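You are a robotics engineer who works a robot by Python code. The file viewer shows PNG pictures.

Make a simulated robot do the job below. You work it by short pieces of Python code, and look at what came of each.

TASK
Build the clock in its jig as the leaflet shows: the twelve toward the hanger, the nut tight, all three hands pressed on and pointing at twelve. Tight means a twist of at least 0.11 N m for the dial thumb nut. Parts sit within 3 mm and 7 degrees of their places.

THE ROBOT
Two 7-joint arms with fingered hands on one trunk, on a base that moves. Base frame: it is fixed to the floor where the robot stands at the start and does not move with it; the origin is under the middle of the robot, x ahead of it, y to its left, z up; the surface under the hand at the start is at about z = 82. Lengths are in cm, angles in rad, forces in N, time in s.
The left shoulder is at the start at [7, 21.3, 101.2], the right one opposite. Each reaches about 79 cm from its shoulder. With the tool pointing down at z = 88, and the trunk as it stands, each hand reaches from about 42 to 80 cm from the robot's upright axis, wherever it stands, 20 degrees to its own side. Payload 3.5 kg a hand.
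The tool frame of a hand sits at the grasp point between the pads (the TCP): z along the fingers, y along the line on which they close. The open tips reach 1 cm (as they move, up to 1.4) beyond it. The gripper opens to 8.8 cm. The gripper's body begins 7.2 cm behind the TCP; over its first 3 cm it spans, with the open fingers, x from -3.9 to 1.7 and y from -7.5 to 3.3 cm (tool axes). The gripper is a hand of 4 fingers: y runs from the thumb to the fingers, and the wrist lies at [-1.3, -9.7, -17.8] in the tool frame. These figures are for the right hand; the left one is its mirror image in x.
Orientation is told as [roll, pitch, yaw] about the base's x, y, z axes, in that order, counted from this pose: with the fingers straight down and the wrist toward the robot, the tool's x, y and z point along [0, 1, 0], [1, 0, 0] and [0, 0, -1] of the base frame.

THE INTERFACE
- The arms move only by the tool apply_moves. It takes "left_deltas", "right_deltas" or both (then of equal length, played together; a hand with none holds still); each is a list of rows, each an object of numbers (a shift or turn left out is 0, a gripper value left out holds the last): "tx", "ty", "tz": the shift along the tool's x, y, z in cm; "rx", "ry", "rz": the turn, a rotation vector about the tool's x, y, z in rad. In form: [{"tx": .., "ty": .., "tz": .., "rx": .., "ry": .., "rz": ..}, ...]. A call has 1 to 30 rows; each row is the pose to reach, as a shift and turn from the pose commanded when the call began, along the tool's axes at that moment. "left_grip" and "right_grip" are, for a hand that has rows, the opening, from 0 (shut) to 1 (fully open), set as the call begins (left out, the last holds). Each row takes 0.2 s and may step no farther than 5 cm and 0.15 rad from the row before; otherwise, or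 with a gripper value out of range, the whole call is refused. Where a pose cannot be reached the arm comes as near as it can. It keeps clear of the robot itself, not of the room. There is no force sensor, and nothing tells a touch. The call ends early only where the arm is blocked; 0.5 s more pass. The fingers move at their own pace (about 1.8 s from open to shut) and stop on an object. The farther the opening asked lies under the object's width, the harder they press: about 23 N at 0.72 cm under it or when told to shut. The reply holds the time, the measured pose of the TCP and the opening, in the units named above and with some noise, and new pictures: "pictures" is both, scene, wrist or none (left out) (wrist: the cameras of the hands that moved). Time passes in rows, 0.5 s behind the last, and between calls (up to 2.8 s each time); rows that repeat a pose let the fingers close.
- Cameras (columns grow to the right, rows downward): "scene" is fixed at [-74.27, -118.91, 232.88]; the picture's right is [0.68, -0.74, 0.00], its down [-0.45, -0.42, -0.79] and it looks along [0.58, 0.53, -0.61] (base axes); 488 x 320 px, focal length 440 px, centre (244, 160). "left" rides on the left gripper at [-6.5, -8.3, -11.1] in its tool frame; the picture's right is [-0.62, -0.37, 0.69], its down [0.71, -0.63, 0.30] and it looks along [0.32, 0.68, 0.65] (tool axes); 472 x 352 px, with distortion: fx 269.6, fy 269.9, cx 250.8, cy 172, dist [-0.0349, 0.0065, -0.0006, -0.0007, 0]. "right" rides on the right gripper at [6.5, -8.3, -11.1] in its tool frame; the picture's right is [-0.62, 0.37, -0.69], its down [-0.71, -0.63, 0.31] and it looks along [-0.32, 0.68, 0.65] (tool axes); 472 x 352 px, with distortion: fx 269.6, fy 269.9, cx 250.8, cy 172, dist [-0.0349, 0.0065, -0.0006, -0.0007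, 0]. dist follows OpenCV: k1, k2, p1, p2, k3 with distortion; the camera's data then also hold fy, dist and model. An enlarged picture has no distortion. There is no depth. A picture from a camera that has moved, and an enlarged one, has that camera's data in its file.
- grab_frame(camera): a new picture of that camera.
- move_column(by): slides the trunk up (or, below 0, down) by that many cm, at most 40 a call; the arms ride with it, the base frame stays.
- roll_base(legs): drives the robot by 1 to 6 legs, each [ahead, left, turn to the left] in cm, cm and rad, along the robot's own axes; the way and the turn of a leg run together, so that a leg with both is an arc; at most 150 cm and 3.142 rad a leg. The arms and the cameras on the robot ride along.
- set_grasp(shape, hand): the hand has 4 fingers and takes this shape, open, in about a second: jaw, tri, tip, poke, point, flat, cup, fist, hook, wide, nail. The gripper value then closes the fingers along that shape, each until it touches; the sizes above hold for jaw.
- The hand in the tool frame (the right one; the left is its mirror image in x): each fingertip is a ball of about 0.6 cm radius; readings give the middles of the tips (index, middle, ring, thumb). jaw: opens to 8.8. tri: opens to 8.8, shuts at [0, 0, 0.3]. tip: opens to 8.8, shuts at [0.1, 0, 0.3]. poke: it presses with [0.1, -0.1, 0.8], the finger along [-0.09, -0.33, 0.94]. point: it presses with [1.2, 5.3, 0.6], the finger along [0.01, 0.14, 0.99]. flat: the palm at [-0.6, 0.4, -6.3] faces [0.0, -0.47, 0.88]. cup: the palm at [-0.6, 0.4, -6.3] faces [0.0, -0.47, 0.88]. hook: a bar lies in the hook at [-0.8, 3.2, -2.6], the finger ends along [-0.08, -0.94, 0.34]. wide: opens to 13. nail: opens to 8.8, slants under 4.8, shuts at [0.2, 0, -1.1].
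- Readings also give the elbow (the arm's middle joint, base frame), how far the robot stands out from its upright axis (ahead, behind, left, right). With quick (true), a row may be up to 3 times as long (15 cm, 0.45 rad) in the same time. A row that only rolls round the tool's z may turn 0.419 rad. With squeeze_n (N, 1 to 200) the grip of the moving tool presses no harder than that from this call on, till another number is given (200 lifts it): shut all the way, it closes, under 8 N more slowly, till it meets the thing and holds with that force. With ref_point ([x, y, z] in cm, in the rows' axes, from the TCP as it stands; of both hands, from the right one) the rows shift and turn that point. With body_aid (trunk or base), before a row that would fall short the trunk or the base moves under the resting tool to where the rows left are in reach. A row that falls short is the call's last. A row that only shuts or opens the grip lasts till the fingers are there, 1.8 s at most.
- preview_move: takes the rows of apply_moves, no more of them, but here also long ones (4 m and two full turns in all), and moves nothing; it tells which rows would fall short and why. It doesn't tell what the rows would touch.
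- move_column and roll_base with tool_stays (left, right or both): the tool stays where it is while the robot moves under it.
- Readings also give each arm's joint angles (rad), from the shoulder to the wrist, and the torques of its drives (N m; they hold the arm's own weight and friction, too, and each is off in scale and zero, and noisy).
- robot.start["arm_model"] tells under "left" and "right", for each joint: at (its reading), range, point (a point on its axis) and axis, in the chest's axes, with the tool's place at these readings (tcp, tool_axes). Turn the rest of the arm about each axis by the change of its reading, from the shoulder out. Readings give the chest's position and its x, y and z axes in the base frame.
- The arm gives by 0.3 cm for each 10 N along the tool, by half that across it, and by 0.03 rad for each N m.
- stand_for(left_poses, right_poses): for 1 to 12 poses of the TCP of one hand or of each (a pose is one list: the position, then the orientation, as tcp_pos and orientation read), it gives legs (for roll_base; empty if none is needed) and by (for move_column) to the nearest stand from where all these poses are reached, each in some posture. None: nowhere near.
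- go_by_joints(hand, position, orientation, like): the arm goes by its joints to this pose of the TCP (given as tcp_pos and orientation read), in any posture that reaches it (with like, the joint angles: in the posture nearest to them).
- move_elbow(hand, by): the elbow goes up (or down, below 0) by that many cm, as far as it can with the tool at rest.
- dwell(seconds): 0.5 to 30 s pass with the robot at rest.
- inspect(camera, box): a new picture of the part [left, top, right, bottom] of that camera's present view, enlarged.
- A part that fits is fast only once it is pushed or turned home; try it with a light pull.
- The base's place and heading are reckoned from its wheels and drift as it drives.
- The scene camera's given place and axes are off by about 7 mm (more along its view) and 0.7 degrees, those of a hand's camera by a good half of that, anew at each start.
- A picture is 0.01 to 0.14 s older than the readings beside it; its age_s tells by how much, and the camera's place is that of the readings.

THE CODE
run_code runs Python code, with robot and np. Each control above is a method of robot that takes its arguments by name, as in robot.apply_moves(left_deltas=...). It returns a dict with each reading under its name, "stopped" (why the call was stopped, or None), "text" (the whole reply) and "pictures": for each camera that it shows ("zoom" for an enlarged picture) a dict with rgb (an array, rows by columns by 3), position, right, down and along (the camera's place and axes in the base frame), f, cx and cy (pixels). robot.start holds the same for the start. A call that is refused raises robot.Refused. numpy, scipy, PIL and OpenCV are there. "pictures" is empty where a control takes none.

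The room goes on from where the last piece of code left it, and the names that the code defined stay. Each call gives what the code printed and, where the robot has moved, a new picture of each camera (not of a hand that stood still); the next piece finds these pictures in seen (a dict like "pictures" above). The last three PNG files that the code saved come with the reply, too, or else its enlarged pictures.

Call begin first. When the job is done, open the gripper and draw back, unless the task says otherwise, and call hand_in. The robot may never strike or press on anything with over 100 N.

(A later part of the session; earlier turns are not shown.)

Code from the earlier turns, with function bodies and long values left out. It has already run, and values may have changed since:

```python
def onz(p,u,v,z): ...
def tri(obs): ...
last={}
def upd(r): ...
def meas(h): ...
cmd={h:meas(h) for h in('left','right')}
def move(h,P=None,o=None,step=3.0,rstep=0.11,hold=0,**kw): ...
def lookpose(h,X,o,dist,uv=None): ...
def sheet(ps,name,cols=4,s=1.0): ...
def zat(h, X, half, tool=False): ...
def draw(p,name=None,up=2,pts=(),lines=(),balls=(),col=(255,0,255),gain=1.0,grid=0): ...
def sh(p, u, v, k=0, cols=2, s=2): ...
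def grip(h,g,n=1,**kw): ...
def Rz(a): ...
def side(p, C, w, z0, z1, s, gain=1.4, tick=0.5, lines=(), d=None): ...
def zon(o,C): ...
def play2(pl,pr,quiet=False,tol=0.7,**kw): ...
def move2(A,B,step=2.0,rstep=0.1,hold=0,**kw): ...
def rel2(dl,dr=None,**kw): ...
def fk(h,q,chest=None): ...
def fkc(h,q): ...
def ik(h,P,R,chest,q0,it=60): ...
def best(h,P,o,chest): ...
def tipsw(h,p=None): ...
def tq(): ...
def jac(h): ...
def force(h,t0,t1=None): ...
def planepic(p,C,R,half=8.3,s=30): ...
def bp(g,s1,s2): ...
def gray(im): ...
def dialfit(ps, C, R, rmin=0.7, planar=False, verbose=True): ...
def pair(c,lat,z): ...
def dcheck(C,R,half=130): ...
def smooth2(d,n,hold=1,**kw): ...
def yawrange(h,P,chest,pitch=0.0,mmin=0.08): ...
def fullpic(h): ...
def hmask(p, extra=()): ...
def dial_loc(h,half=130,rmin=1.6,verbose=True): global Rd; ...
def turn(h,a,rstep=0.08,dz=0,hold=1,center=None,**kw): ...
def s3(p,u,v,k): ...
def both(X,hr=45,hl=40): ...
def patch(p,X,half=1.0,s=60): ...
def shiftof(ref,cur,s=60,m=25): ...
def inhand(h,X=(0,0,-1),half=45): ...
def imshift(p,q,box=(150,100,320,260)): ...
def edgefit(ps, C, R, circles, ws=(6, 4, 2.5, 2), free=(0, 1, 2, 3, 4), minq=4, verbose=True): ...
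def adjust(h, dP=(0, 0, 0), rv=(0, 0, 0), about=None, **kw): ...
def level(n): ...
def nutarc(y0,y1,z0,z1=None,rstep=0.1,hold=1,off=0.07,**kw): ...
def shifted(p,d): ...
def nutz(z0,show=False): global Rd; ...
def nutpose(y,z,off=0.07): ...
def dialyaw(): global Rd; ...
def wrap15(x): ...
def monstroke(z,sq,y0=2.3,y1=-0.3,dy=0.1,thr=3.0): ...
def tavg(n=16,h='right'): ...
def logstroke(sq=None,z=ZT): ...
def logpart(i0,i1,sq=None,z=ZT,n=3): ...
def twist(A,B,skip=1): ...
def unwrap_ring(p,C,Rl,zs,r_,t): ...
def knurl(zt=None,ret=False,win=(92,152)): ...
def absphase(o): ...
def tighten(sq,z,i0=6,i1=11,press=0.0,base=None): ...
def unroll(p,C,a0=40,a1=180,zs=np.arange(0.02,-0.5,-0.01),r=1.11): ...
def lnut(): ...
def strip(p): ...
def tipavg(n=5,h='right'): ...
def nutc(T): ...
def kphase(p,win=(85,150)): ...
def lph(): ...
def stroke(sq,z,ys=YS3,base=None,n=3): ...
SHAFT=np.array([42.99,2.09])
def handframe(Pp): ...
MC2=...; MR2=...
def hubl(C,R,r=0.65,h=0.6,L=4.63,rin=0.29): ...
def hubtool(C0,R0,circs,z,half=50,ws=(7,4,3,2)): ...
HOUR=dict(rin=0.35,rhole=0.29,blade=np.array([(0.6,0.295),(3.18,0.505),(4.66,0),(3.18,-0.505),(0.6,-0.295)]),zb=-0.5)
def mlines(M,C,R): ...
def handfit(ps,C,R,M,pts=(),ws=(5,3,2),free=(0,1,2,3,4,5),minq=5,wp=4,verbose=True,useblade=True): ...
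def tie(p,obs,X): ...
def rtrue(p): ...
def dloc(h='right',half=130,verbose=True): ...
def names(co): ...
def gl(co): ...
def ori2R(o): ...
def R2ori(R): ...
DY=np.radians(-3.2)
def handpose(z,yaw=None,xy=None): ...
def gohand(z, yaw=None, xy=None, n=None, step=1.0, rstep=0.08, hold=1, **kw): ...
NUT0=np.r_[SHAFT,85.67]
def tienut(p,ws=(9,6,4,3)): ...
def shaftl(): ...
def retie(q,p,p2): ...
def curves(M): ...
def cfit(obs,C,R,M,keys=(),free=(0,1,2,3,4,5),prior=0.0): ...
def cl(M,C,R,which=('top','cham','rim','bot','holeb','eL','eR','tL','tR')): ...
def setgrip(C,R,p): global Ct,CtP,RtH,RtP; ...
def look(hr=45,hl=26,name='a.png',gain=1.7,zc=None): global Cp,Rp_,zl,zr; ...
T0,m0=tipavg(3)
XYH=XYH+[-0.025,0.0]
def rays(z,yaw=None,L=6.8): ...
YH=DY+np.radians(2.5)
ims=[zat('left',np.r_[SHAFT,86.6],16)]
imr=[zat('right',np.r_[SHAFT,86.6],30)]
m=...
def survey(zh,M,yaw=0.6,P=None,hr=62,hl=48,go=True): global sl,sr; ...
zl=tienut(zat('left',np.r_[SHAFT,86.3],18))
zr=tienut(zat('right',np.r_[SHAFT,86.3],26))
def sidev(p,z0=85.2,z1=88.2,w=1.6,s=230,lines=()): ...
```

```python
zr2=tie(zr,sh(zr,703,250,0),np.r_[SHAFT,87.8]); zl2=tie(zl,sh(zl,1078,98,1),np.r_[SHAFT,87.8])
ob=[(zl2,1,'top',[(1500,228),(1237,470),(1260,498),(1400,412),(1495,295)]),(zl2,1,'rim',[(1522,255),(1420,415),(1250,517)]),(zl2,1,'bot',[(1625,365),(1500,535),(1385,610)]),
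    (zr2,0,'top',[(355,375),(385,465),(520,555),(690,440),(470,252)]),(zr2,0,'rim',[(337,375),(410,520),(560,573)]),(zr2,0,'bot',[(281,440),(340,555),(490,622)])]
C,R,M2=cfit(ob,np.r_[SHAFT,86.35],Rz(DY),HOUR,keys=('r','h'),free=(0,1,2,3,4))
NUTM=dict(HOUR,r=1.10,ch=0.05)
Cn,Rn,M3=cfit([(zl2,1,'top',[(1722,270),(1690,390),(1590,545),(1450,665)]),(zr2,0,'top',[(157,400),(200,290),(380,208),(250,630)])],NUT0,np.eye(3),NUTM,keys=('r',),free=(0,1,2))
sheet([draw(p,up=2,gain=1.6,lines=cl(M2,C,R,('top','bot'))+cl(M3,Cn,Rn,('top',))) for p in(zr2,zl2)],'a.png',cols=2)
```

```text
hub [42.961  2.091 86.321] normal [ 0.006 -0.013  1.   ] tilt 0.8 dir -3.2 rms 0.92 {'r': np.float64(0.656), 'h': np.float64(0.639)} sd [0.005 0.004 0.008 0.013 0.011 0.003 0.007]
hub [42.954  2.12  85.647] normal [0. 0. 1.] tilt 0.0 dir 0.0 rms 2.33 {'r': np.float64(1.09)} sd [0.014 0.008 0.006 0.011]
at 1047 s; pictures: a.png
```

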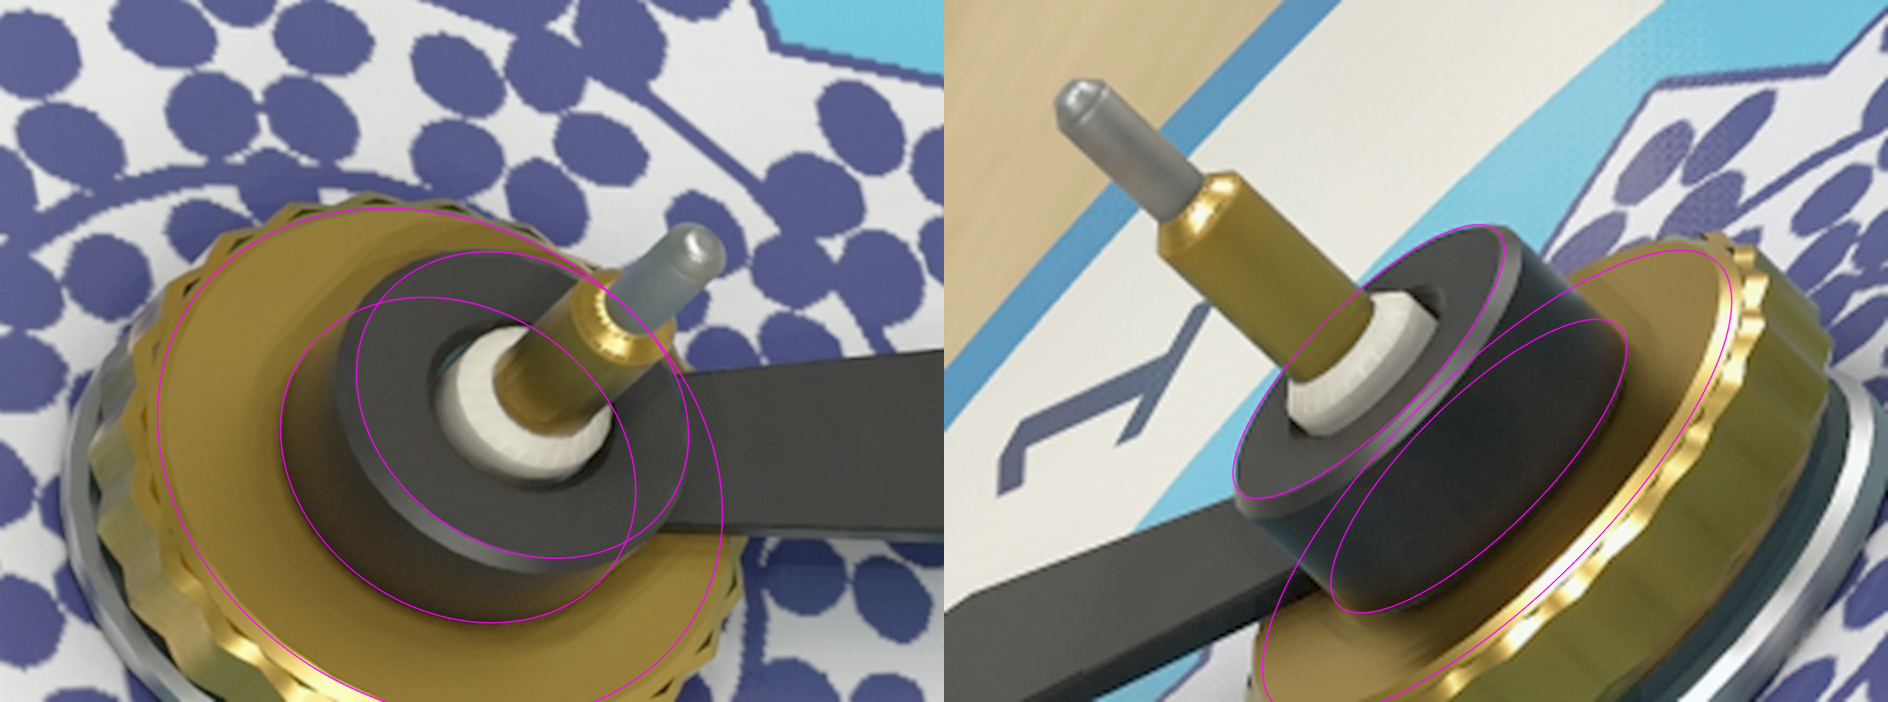

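```python
upd(robot.set_grasp(shape='tip',hand='right'))
YT=1.52; RT=ori2R([0,0,YT])
move('right',np.r_[SHAFT,91],RT,grip=0.055,squeeze_n=5,hold=6); upd(robot.dwell(seconds=1.5)); T0,m0=tipavg(2); print(T0.round(2),last['right_opening'])
TC=(T0[0]+T0[3])/2+[0,0.05,0]
move('right',np.r_[SHAFT-(RT@TC)[:2],89.2],hold=2); upd(robot.dwell(seconds=0.5))
def fingers(p): 
    T=tipsw('right',p); return [(T[0],0.58),(T[3],0.68)]
def lookf(hr=45,hl=28,name='a.png',zc=87.3):
    global zr,zl
    P_,eu,q=dloc(); zr=zat('right',np.r_[SHAFT,zc],hr); zr=shifted(zr,P_-zr['tool'][0]); zl=tienut(zat('left',np.r_[SHAFT,zc],hl)); B=fingers(zr); print('tips',B[0][0],B[1][0],'mid',(B[0][0]+B[1][0])/2)
    sheet([draw(p,up=2,gain=1.6,balls=B,lines=shaftl()) for p in(zr,zl)],name,cols=2)
lookf()
```

```text
right at [43.05, 2.1, 90.88] [0.0, 0.002, 1.517] open 0.42 err [ 0.06  0.01 -0.12] [-0.002  0.    -0.003]
[[ 0.1   0.87  0.25]
 [-0.7  -0.27 -3.97]
 [-2.12 -0.6  -4.59]
 [-0.03 -0.96  0.32]] 0.42
right at [43.11, 2.18, 89.08] [0.001, 0.002, 1.516] open 0.42 err [ 0.085  0.097 -0.12 ] [-0.002  0.001 -0.004]
true [43.107  2.127 89.091] true-read [-0.055 -0.038  0.047] true-cmd [ 0.082  0.044 -0.109] dial rpy [-0.14  0.23 -2.85] corr 0.97
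tips [43.055  3.001 88.84 ] [43.084  1.166 88.772] mid [43.069  2.084 88.806]
at 1055 s; pictures: scene, right, a.png
```

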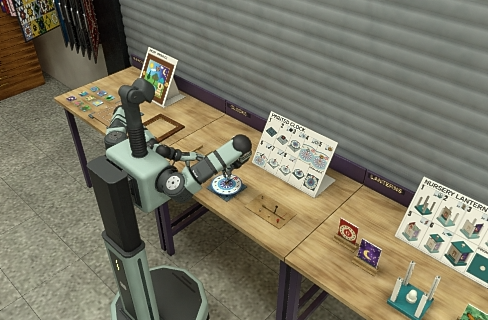

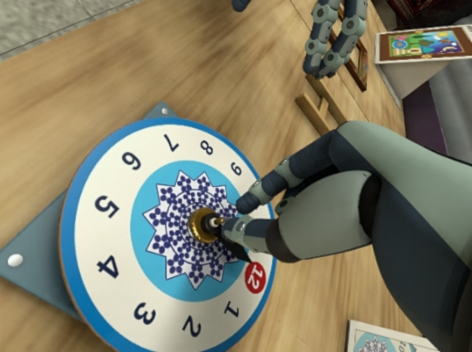

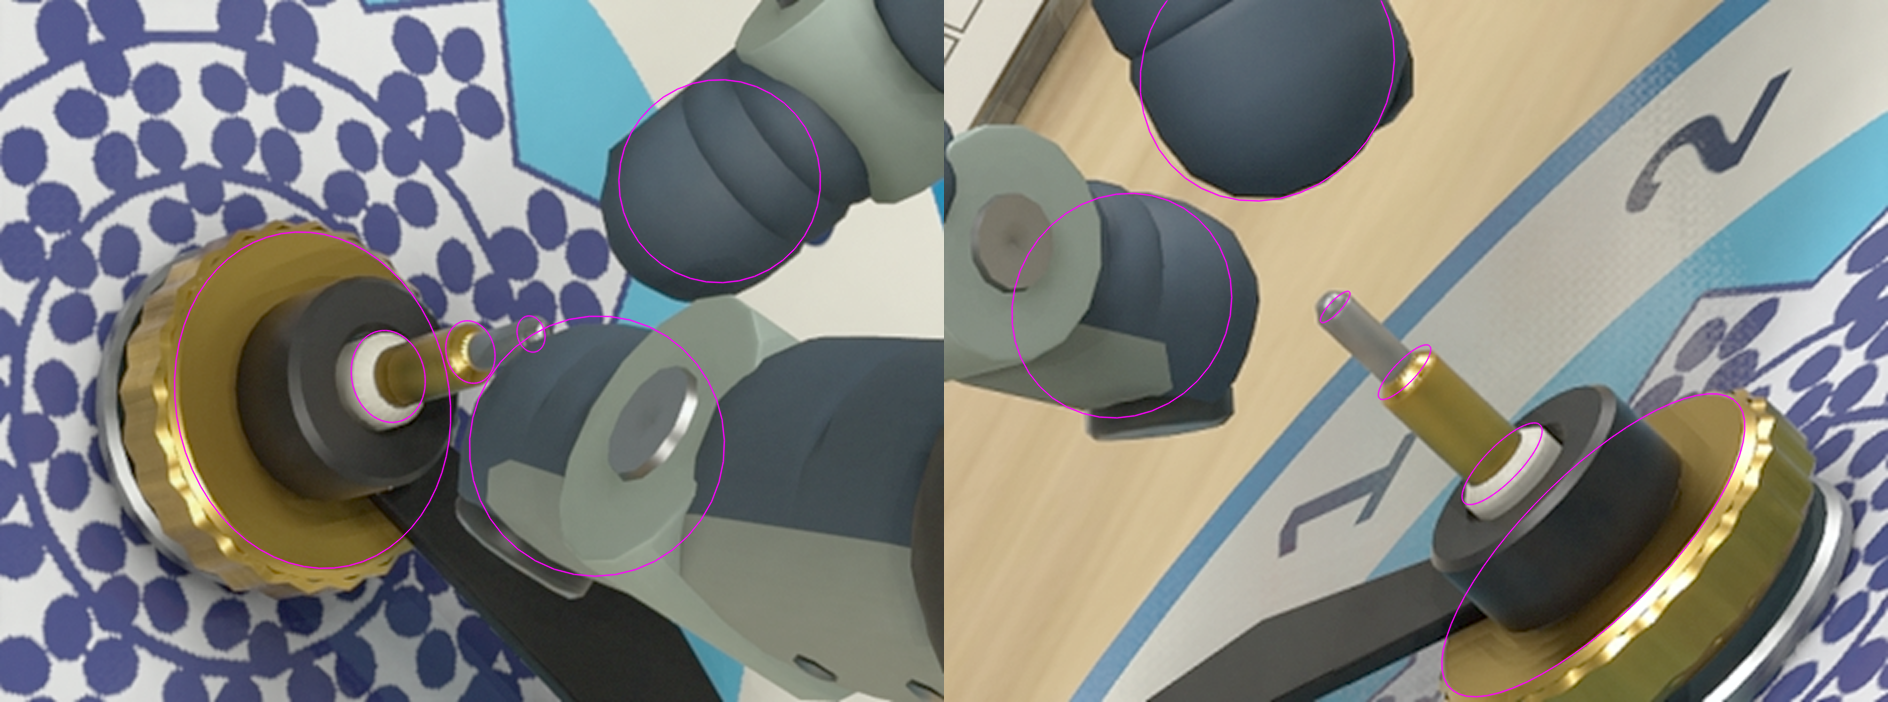

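```python
PXY=cmd['right'][0][:2]+[-0.08,0]
def press(zs,Fmax,xy,zc=86.6,name='a.png',hl=20,hr=34):
    ims=[zat('left',np.r_[SHAFT,zc],hl)]; imr=[zat('right',np.r_[SHAFT,zc],hr)]
    for z in zs:
        move('right',np.r_[xy,z],step=0.15,quiet=True,tol=1.2); T,m=tipavg(2); F=force('right',m0,m); print(round(z,2),'read',meas('right')[0],'F',F.round(1),T[[0,3]].round(2).tolist())
        ims.append(zat('left',np.r_[SHAFT,zc],hl)); imr.append(zat('right',np.r_[SHAFT,zc],hr))
        if abs(F[2])>Fmax or np.linalg.norm(F[:2])>5: break
    k=np.unique(np.linspace(0,len(ims)-1,4).round().astype(int)); sheet([draw(q[i],up=1,gain=1.6) for q in(ims,imr) for i in k],name,cols=len(k))
move('right',np.r_[PXY,87.6],step=0.3,quiet=True); T0,m0=tipavg(3); print(T0[[0,3]].round(2).tolist())
press(np.arange(87.45,86.5,-0.13),11,PXY)
```

```text
[[0.1, 0.87, 0.25], [-0.03, -0.96, 0.32]]
87.45 read [42.93  2.06 87.31] F [-0.1 -0.5  0.6] [[0.1, 0.87, 0.25], [-0.03, -0.96, 0.32]]
87.32 read [42.91  1.99 87.15] F [ 0.3  0.  -1.1] [[0.1, 0.87, 0.25], [-0.03, -0.96, 0.32]]
87.19 read [42.98  2.23 87.03] F [ 0.3 -0.2 -1.6] [[0.12, 0.9, 0.41], [-0.04, -0.92, 0.26]]
87.06 read [43.02  2.22 86.99] F [ 0.5  0.3 -4.1] [[0.11, 0.9, 0.37], [-0.02, -0.94, 0.26]]
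86.93 read [43.    2.33 86.99] F [ 0.7  0.5 -5.3] [[0.08, 0.76, 0.34], [-0.1, -0.88, 0.19]]
86.8 read [42.83  2.26 87.14] F [ 1.   0.1 -6. ] [[0.06, 0.91, 0.33], [-0.02, -1.03, 0.29]]
86.67 read [42.86  2.22 86.93] F [ 2.3  1.4 -7.9] [[0.08, 0.82, 0.32], [0.02, -1.06, 0.32]]
86.54 read [42.87  2.11 86.48] F [ 3.3  1.4 -5.1] [[0.1, 0.98, 0.4], [0.01, -1.04, 0.32]]
at 1070 s; pictures: scene, right, a.png
```

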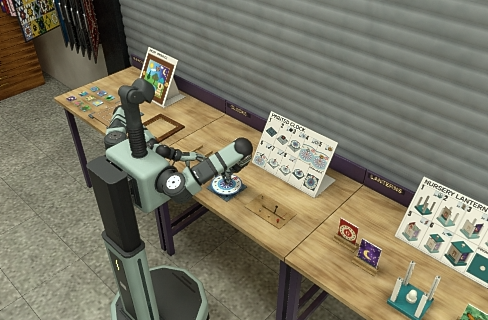

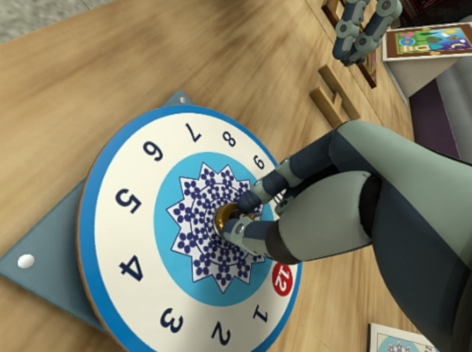

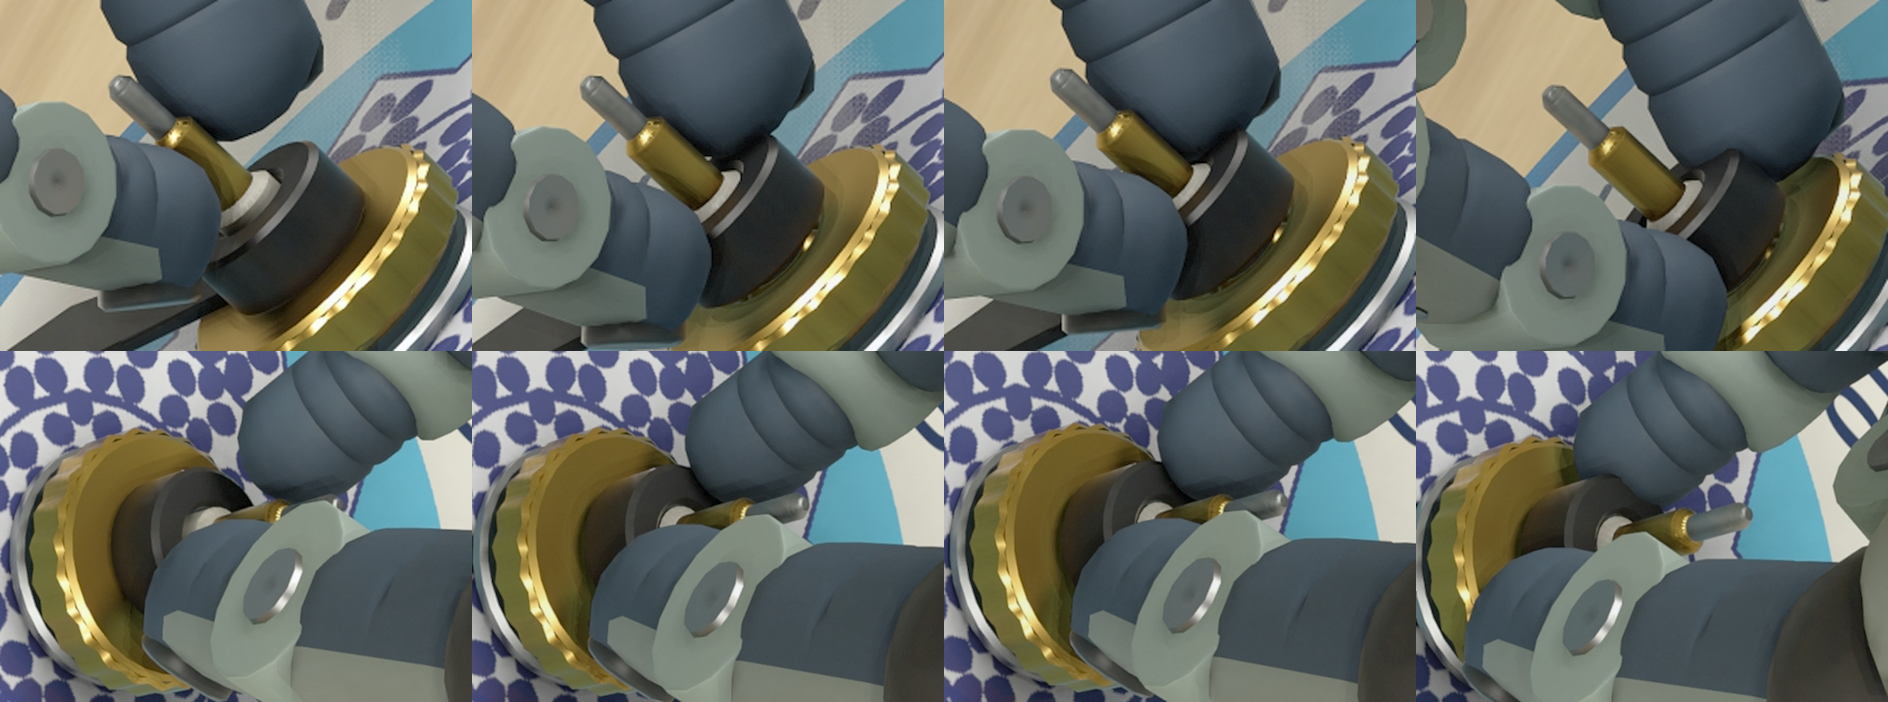

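```python
move('right',np.r_[PXY,86.7],quiet=True,tol=1.2,grip=0.22,hold=3); move('right',np.r_[PXY,90],step=0.8,quiet=True)
survey(86.45,HOUR)
zl=tienut(zat('left',np.r_[SHAFT,86.3],18)); zr=zat('right',np.r_[SHAFT,86.3],26)
sheet([draw(zr,up=2,gain=1.6),draw(zl,up=2,gain=1.6)],'b.png',cols=2)
```

```text
true [45.777 -4.672 92.065] true-read [ 0.081 -0.164  0.05 ] true-cmd [ 0.17  -0.015 -0.101] dial rpy [-0.02  0.25 -2.61] corr 0.95
at 1076 s; pictures: scene, right, a.png, b.png
```

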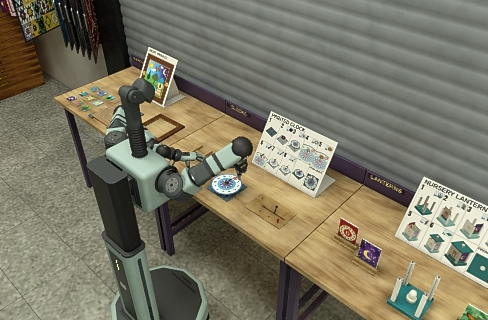

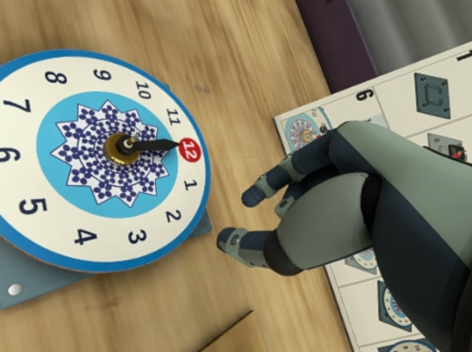

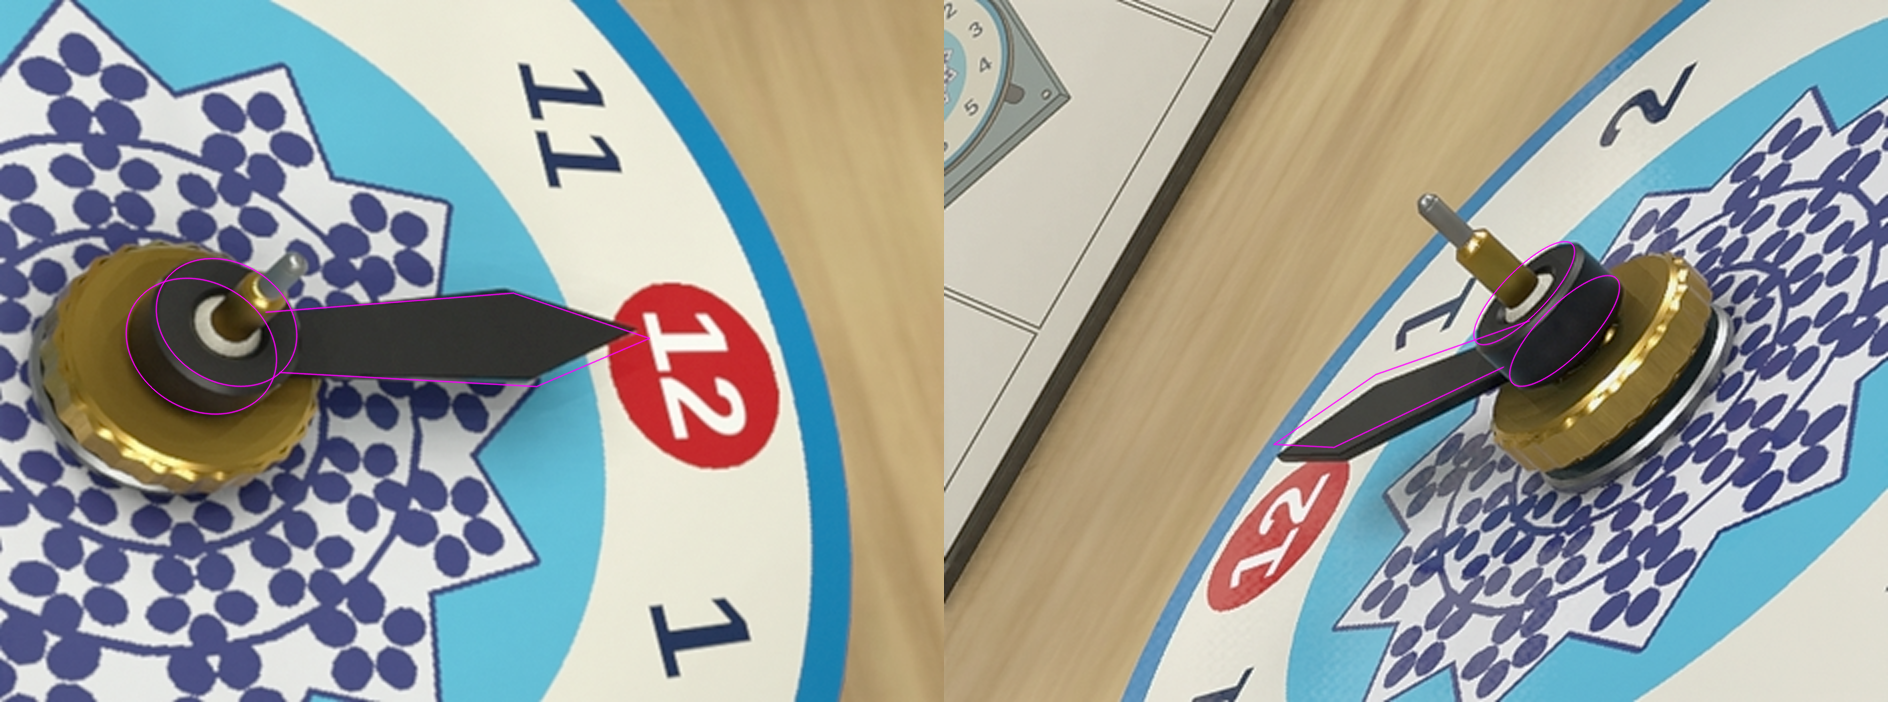

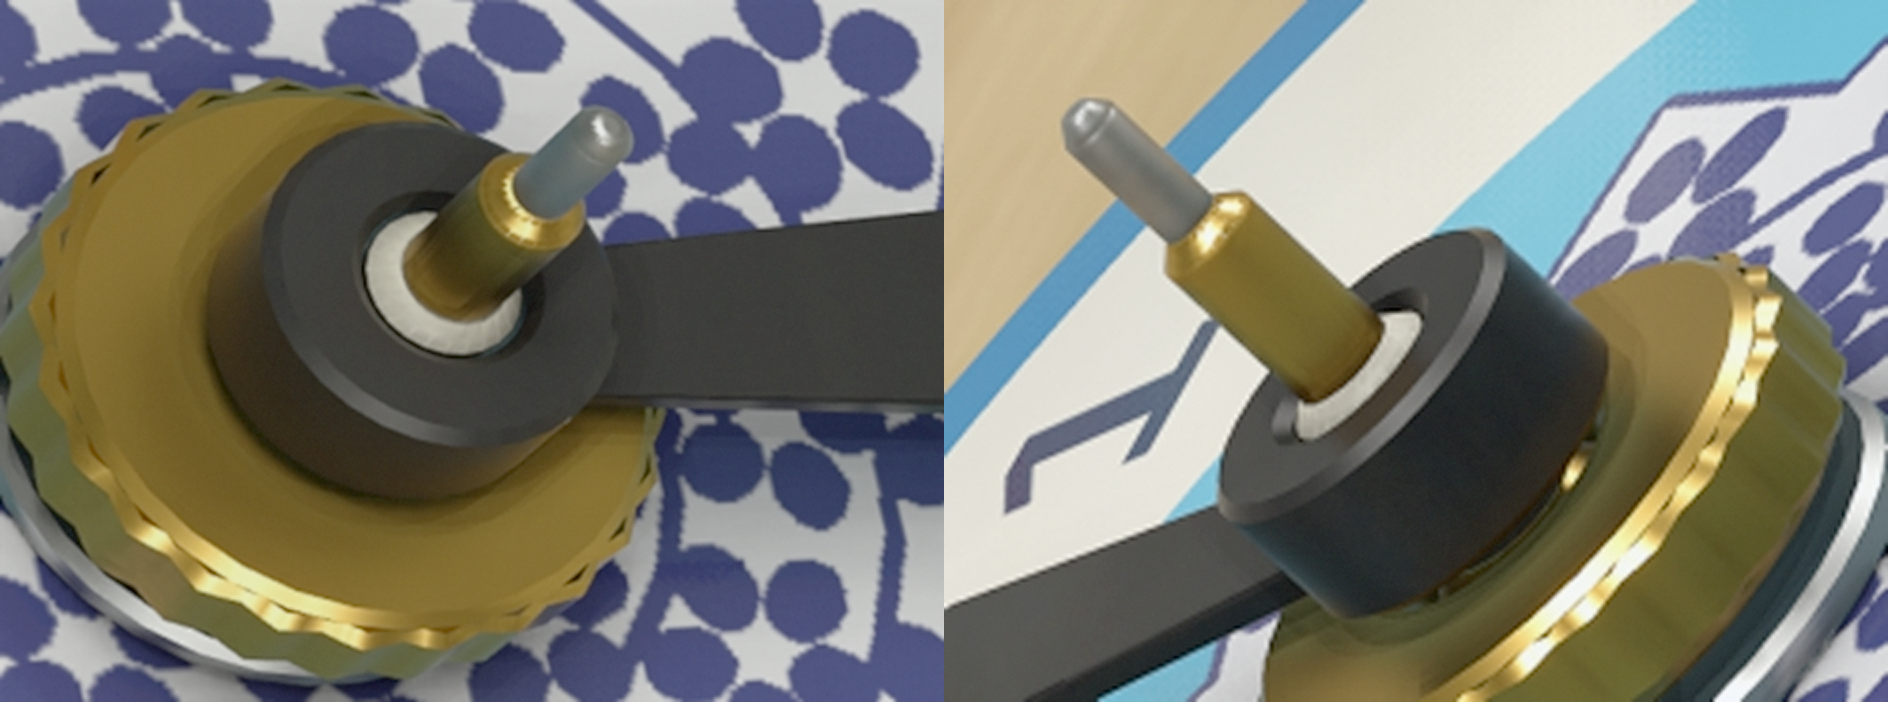

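```python
def pull(zg,xy,sq=2,zc=86.6,n=5,name='a.png',g0=0.22):
    global m0
    move('right',np.r_[xy,90],RT,grip=g0,squeeze_n=sq,quiet=True); move('right',np.r_[xy,zg],step=0.6,hold=1,quiet=True); T0,m0=tipavg(2)
    ims=[zat('left',np.r_[SHAFT,zc],20)]; imr=[zat('right',np.r_[SHAFT,zc],34)]
    grip('right',0.0,5,squeeze_n=sq); upd(robot.dwell(seconds=1.5)); T,m=tipavg(2); print('grip',last['right_opening'],force('right',m0,m).round(1),T[[0,3]].round(2).tolist())
    ims.append(zat('left',np.r_[SHAFT,zc],20)); imr.append(zat('right',np.r_[SHAFT,zc],34))
    for k in range(1,n+1):
        move('right',np.r_[xy,zg+0.08*k],quiet=True); T,m=tipavg(2); print(k,meas('right')[0],force('right',m0,m).round(1),last['right_opening'])
        ims.append(zat('left',np.r_[SHAFT,zc],20)); imr.append(zat('right',np.r_[SHAFT,zc],34))
    grip('right',g0,3); ims.append(zat('left',np.r_[SHAFT,zc],20)); imr.append(zat('right',np.r_[SHAFT,zc],34))
    k=[0,1,n-1,n+1]; sheet([draw(q[i],up=1,gain=1.6) for q in(ims,imr) for i in k],name,cols=len(k))
pull(86.72,PXY)
```

```text
grip 0.81 [ 0.6 -1.  -0.2] [[0.1, 0.91, 0.42], [-0.0, -1.26, 0.18]]
1 [42.92  2.29 86.63] [ 0.6 -1.  -0.4] 0.82
2 [42.86  2.23 86.7 ] [ 0.9 -0.4  0.5] 0.84
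3 [43.03  2.15 86.84] [ 0.8 -0.4  0.5] 0.84
4 [43.03  2.15 86.84] [ 0.9 -0.3  0.5] 0.84
5 [42.99  2.09 86.95] [ 0.7 -0.3  0.4] 0.84
at 1094 s; pictures: scene, right, a.png
```

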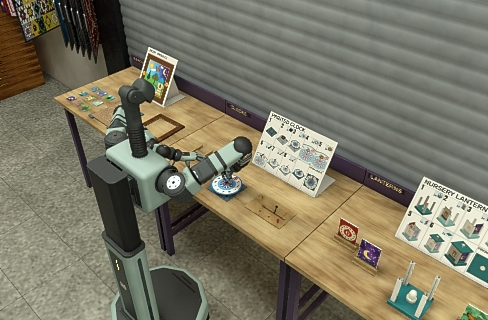

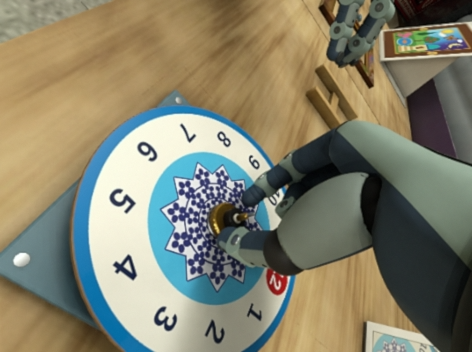

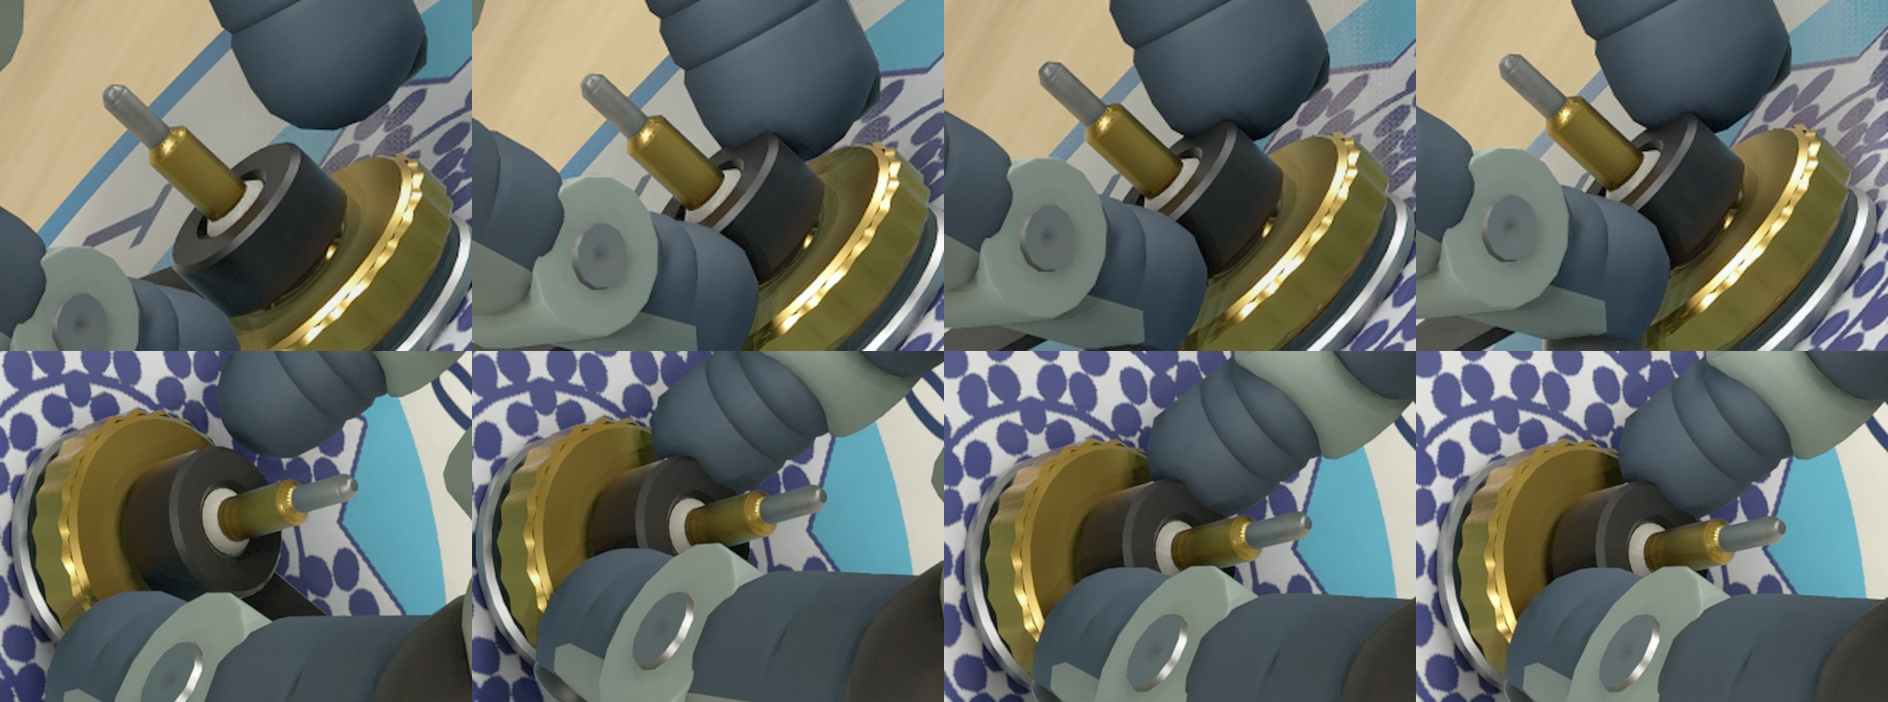

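```python
move('right',np.r_[PXY,90],step=0.8,quiet=True,squeeze_n=5)
survey(86.45,HOUR)
print(tri([sh(sr,640,330,0),sh(sl,1279,456,1)]))
nl=zat('left',NUT0,20); print(edgefit([nl],NUT0,np.eye(3),[(0,1.05)],ws=(9,6,4,3),free=(0,1))[0])
```

```text
true [45.635 -4.676 92.066] true-read [-0.01   0.072  0.055] true-cmd [ 0.029 -0.019 -0.1  ] dial rpy [ 0.01  0.12 -2.59] corr 0.95
(array([47.376,  2.303, 85.994]), [0.069, 0.069])
fit [43.072  2.125 85.67 ] normal [0. 0. 1.] tilt deg 0.0 inliers 0.71 52
[43.072  2.125 85.67 ]
at 1098 s; pictures: scene, right, a.png
```

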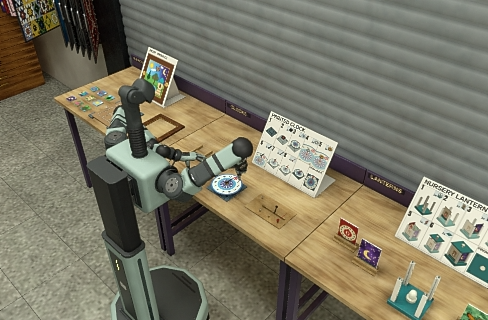

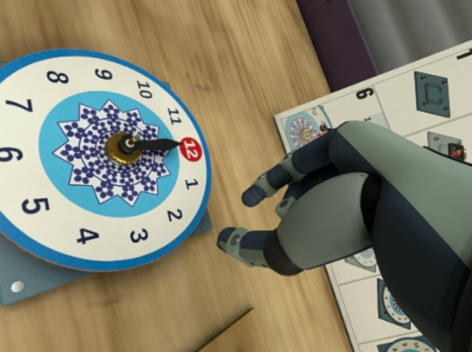

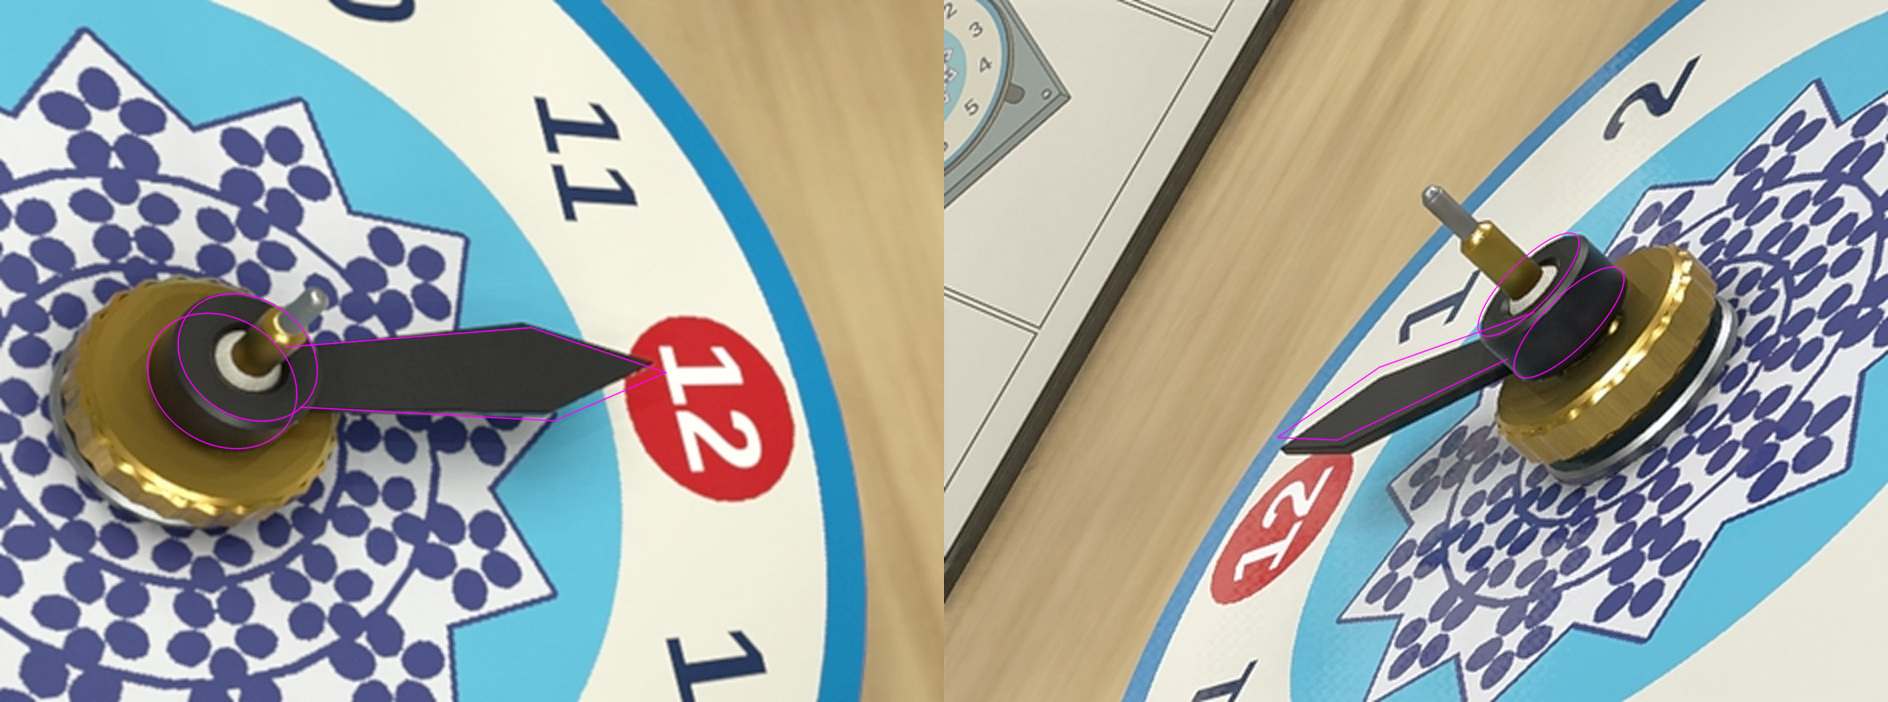

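```python
X,e=tri([sh(sr,652,363,0),sh(sl,1283,450,1)]); print('hour tip',X,e,np.degrees(np.arctan2(*(X[:2]-SHAFT)[::-1])))
move('right',[45,-12,94],[0,0,-0.2],quiet=True); upd(robot.set_grasp(shape='nail',hand='right'))
YP=np.radians(-63); Rp=ori2R([0,0,YP]); MT=np.array([49.26,-26.06,0])-Rp@[0.18,-0.04,0]; MT[:2]+=[-0.07,-0.03]
move('right',np.r_[MT[:2],90],Rp,grip=0.26,squeeze_n=5,quiet=True); move('right',np.r_[MT[:2],84.0],step=1.5,hold=2); upd(robot.dwell(seconds=0.5))
MINU=dict(HOUR,rin=0.25,rhole=0.2,blade=np.array([(0.62,0.17),(4.57,0.28),(6.68,0),(4.57,-0.28),(0.62,-0.17)]))
MCIRC=[(0,0.6),(0,0.25)]
d_,p,C=hubtool(MC2+[-0.1,0,0],MR2,MCIRC,83.16); print(d_,Rp.T@d_,C)
pl=zat('left',np.r_[MC2[:2],83.5],30)
sheet([draw(p,up=2,gain=1.5,lines=cl(MINU,C,MR2)),draw(pl,up=2,gain=1.4)],'a.png',cols=2)
```

```text
hour tip [47.572  2.019 85.85 ] [0.011, 0.011] -0.8925668593354381
right at [48.88, -26.22, 83.83] [0.002, 0.002, -1.106] open 2.29 err [-0.168 -0.013 -0.17 ] [ 0.003 -0.001 -0.006]
[ 0.205  0.137 -0.696] [ 0.245 -0.03   0.696] [ 49.059 -26.103  83.158]
at 1105 s; pictures: scene, right, a.png
```

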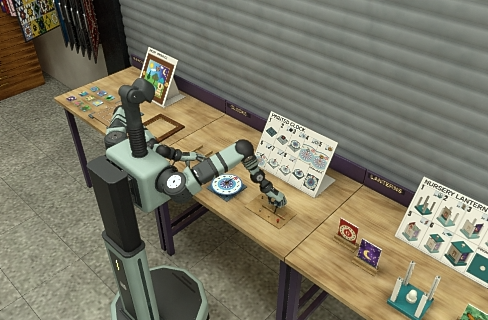

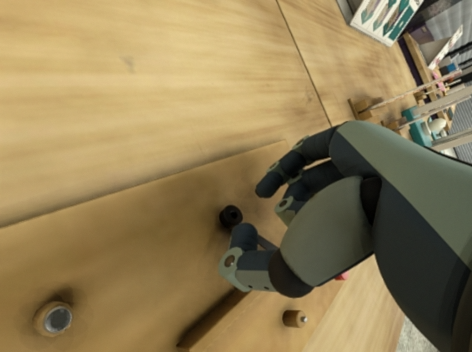

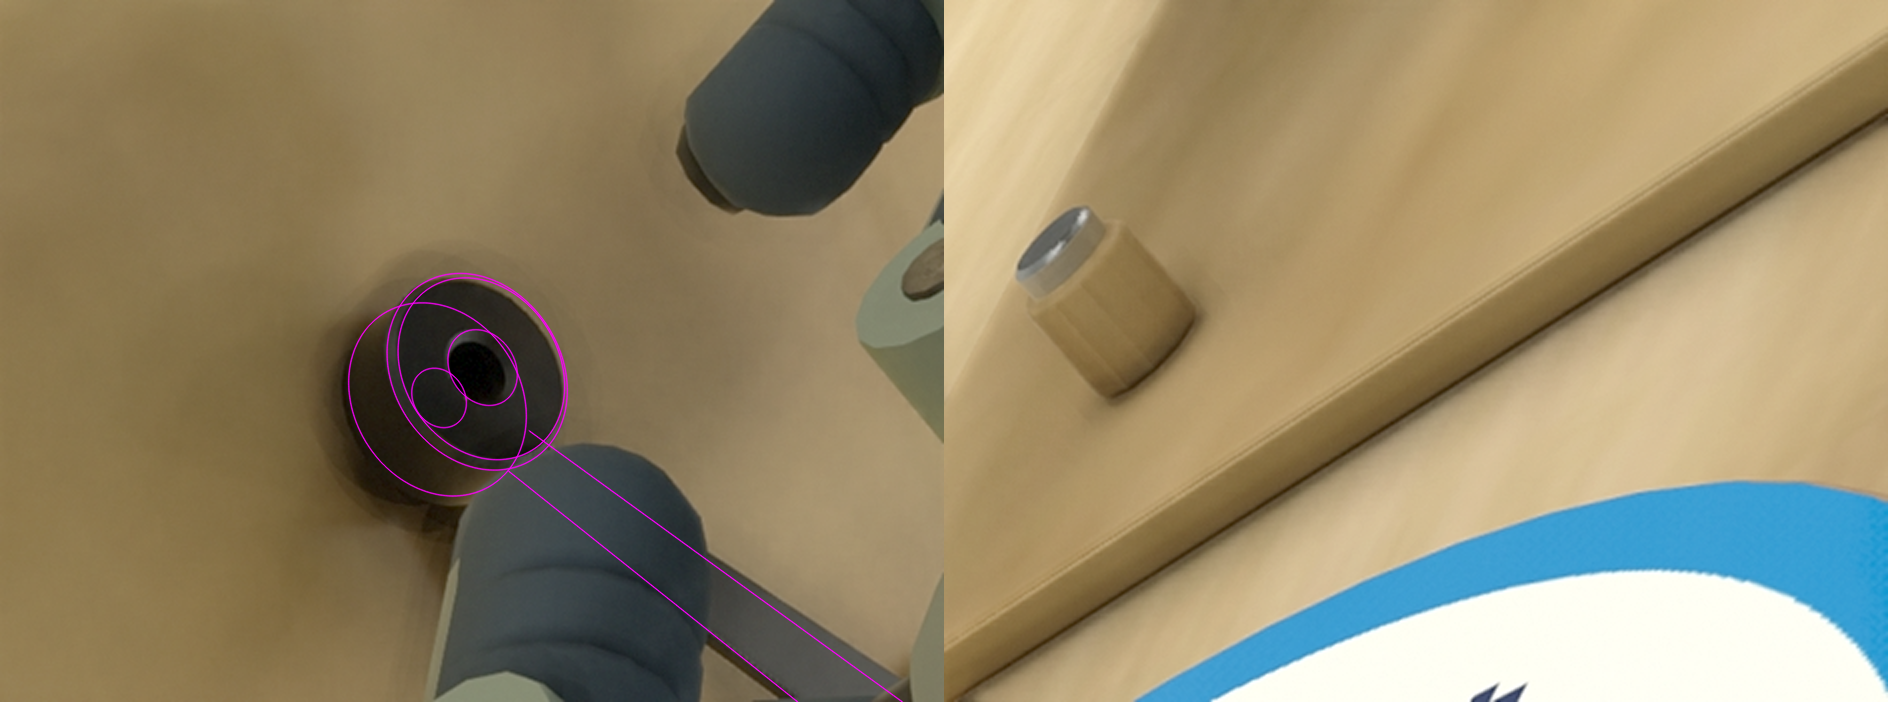

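```python
XY=MT[:2]+Rp[:2,0]*0.03; Cm=C.copy()
move('right',np.r_[XY,82.65],step=0.5,hold=1,quiet=True); T0,m0=tipavg(3)
for z in (82.45,82.33,82.23,82.13,82.03):
    move('right',np.r_[XY,z],step=0.5,quiet=True); T,m=tipavg(3); d_,p,C=hubtool(Cm,MR2,MCIRC,83.16); F=force('right',m0,m)
    print(z,p['tool'][0],'F',F.round(1),T[[0,3]].round(2).tolist(),Rp.T@d_)
    if abs(F[2])>1.2: break
sheet([draw(p,up=2,gain=1.5,lines=cl(MINU,C,MR2))],'a.png',cols=1)
```

```text
82.45 [ 48.912 -26.183  82.392] F [ 0.1 -0.1 -0.4] [[0.2, 1.67, -1.15], [0.1, -1.84, -1.24]] [ 0.14   0.044 -0.766]
82.33 [ 48.812 -26.195  82.149] F [ 0.2 -0.3 -0.5] [[0.2, 1.67, -1.15], [0.1, -1.84, -1.24]] [ 0.209  0.023 -1.009]
82.23 [ 48.964 -26.098  82.25 ] F [-0.3  0.  -1. ] [[0.19, 1.72, -1.08], [0.1, -1.84, -1.24]] [ 0.022  0.086 -0.908]
82.13 [ 48.982 -26.151  82.216] F [ 0.2 -0.2 -2.8] [[0.23, 1.7, -1.1], [0.1, -1.84, -1.24]] [ 0.025  0.049 -0.942]
at 1116 s; pictures: scene, right, a.png
```

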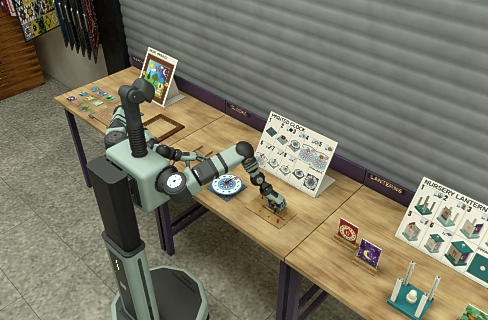

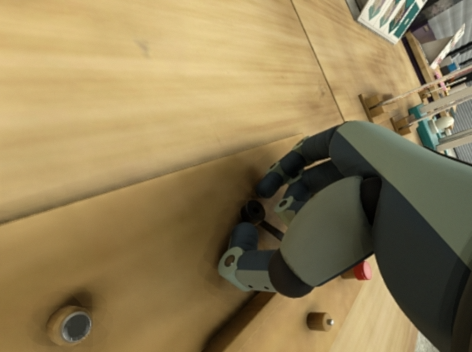

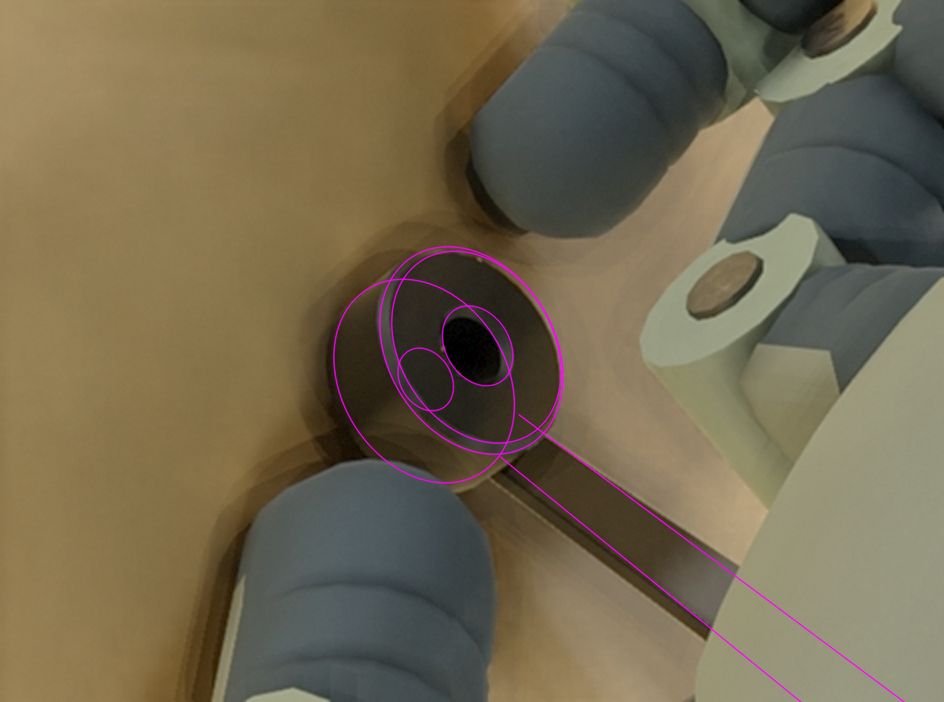

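```python
XY=XY-Rp[:2,0]*0.07
move('right',np.r_[XY,82.45],quiet=True); move('right',np.r_[XY,82.16],step=0.15,quiet=True); T,m=tipavg(2); print(force('right',m0,m).round(1))
i0=inhand('right',(0,-0.1,-1),50)
grip('right',0.0,5,squeeze_n=5); upd(robot.dwell(seconds=1.5)); T,m=tipavg(2); print(T[[0,3]].round(2).tolist(),last['right_opening'],force('right',m0,m).round(1))
i1=inhand('right',(0,-0.1,-1),50)
sheet([draw(q,up=2,gain=1.5) for q in(i0,i1)],'a.png',cols=2)
```

```text
[-0.9  1.  -2.4]
[[0.28, 0.74, -1.13], [0.24, -1.26, -1.22]] 0.67 [-0.2  1.1 -2.7]
at 1123 s; pictures: scene, right, a.png
```

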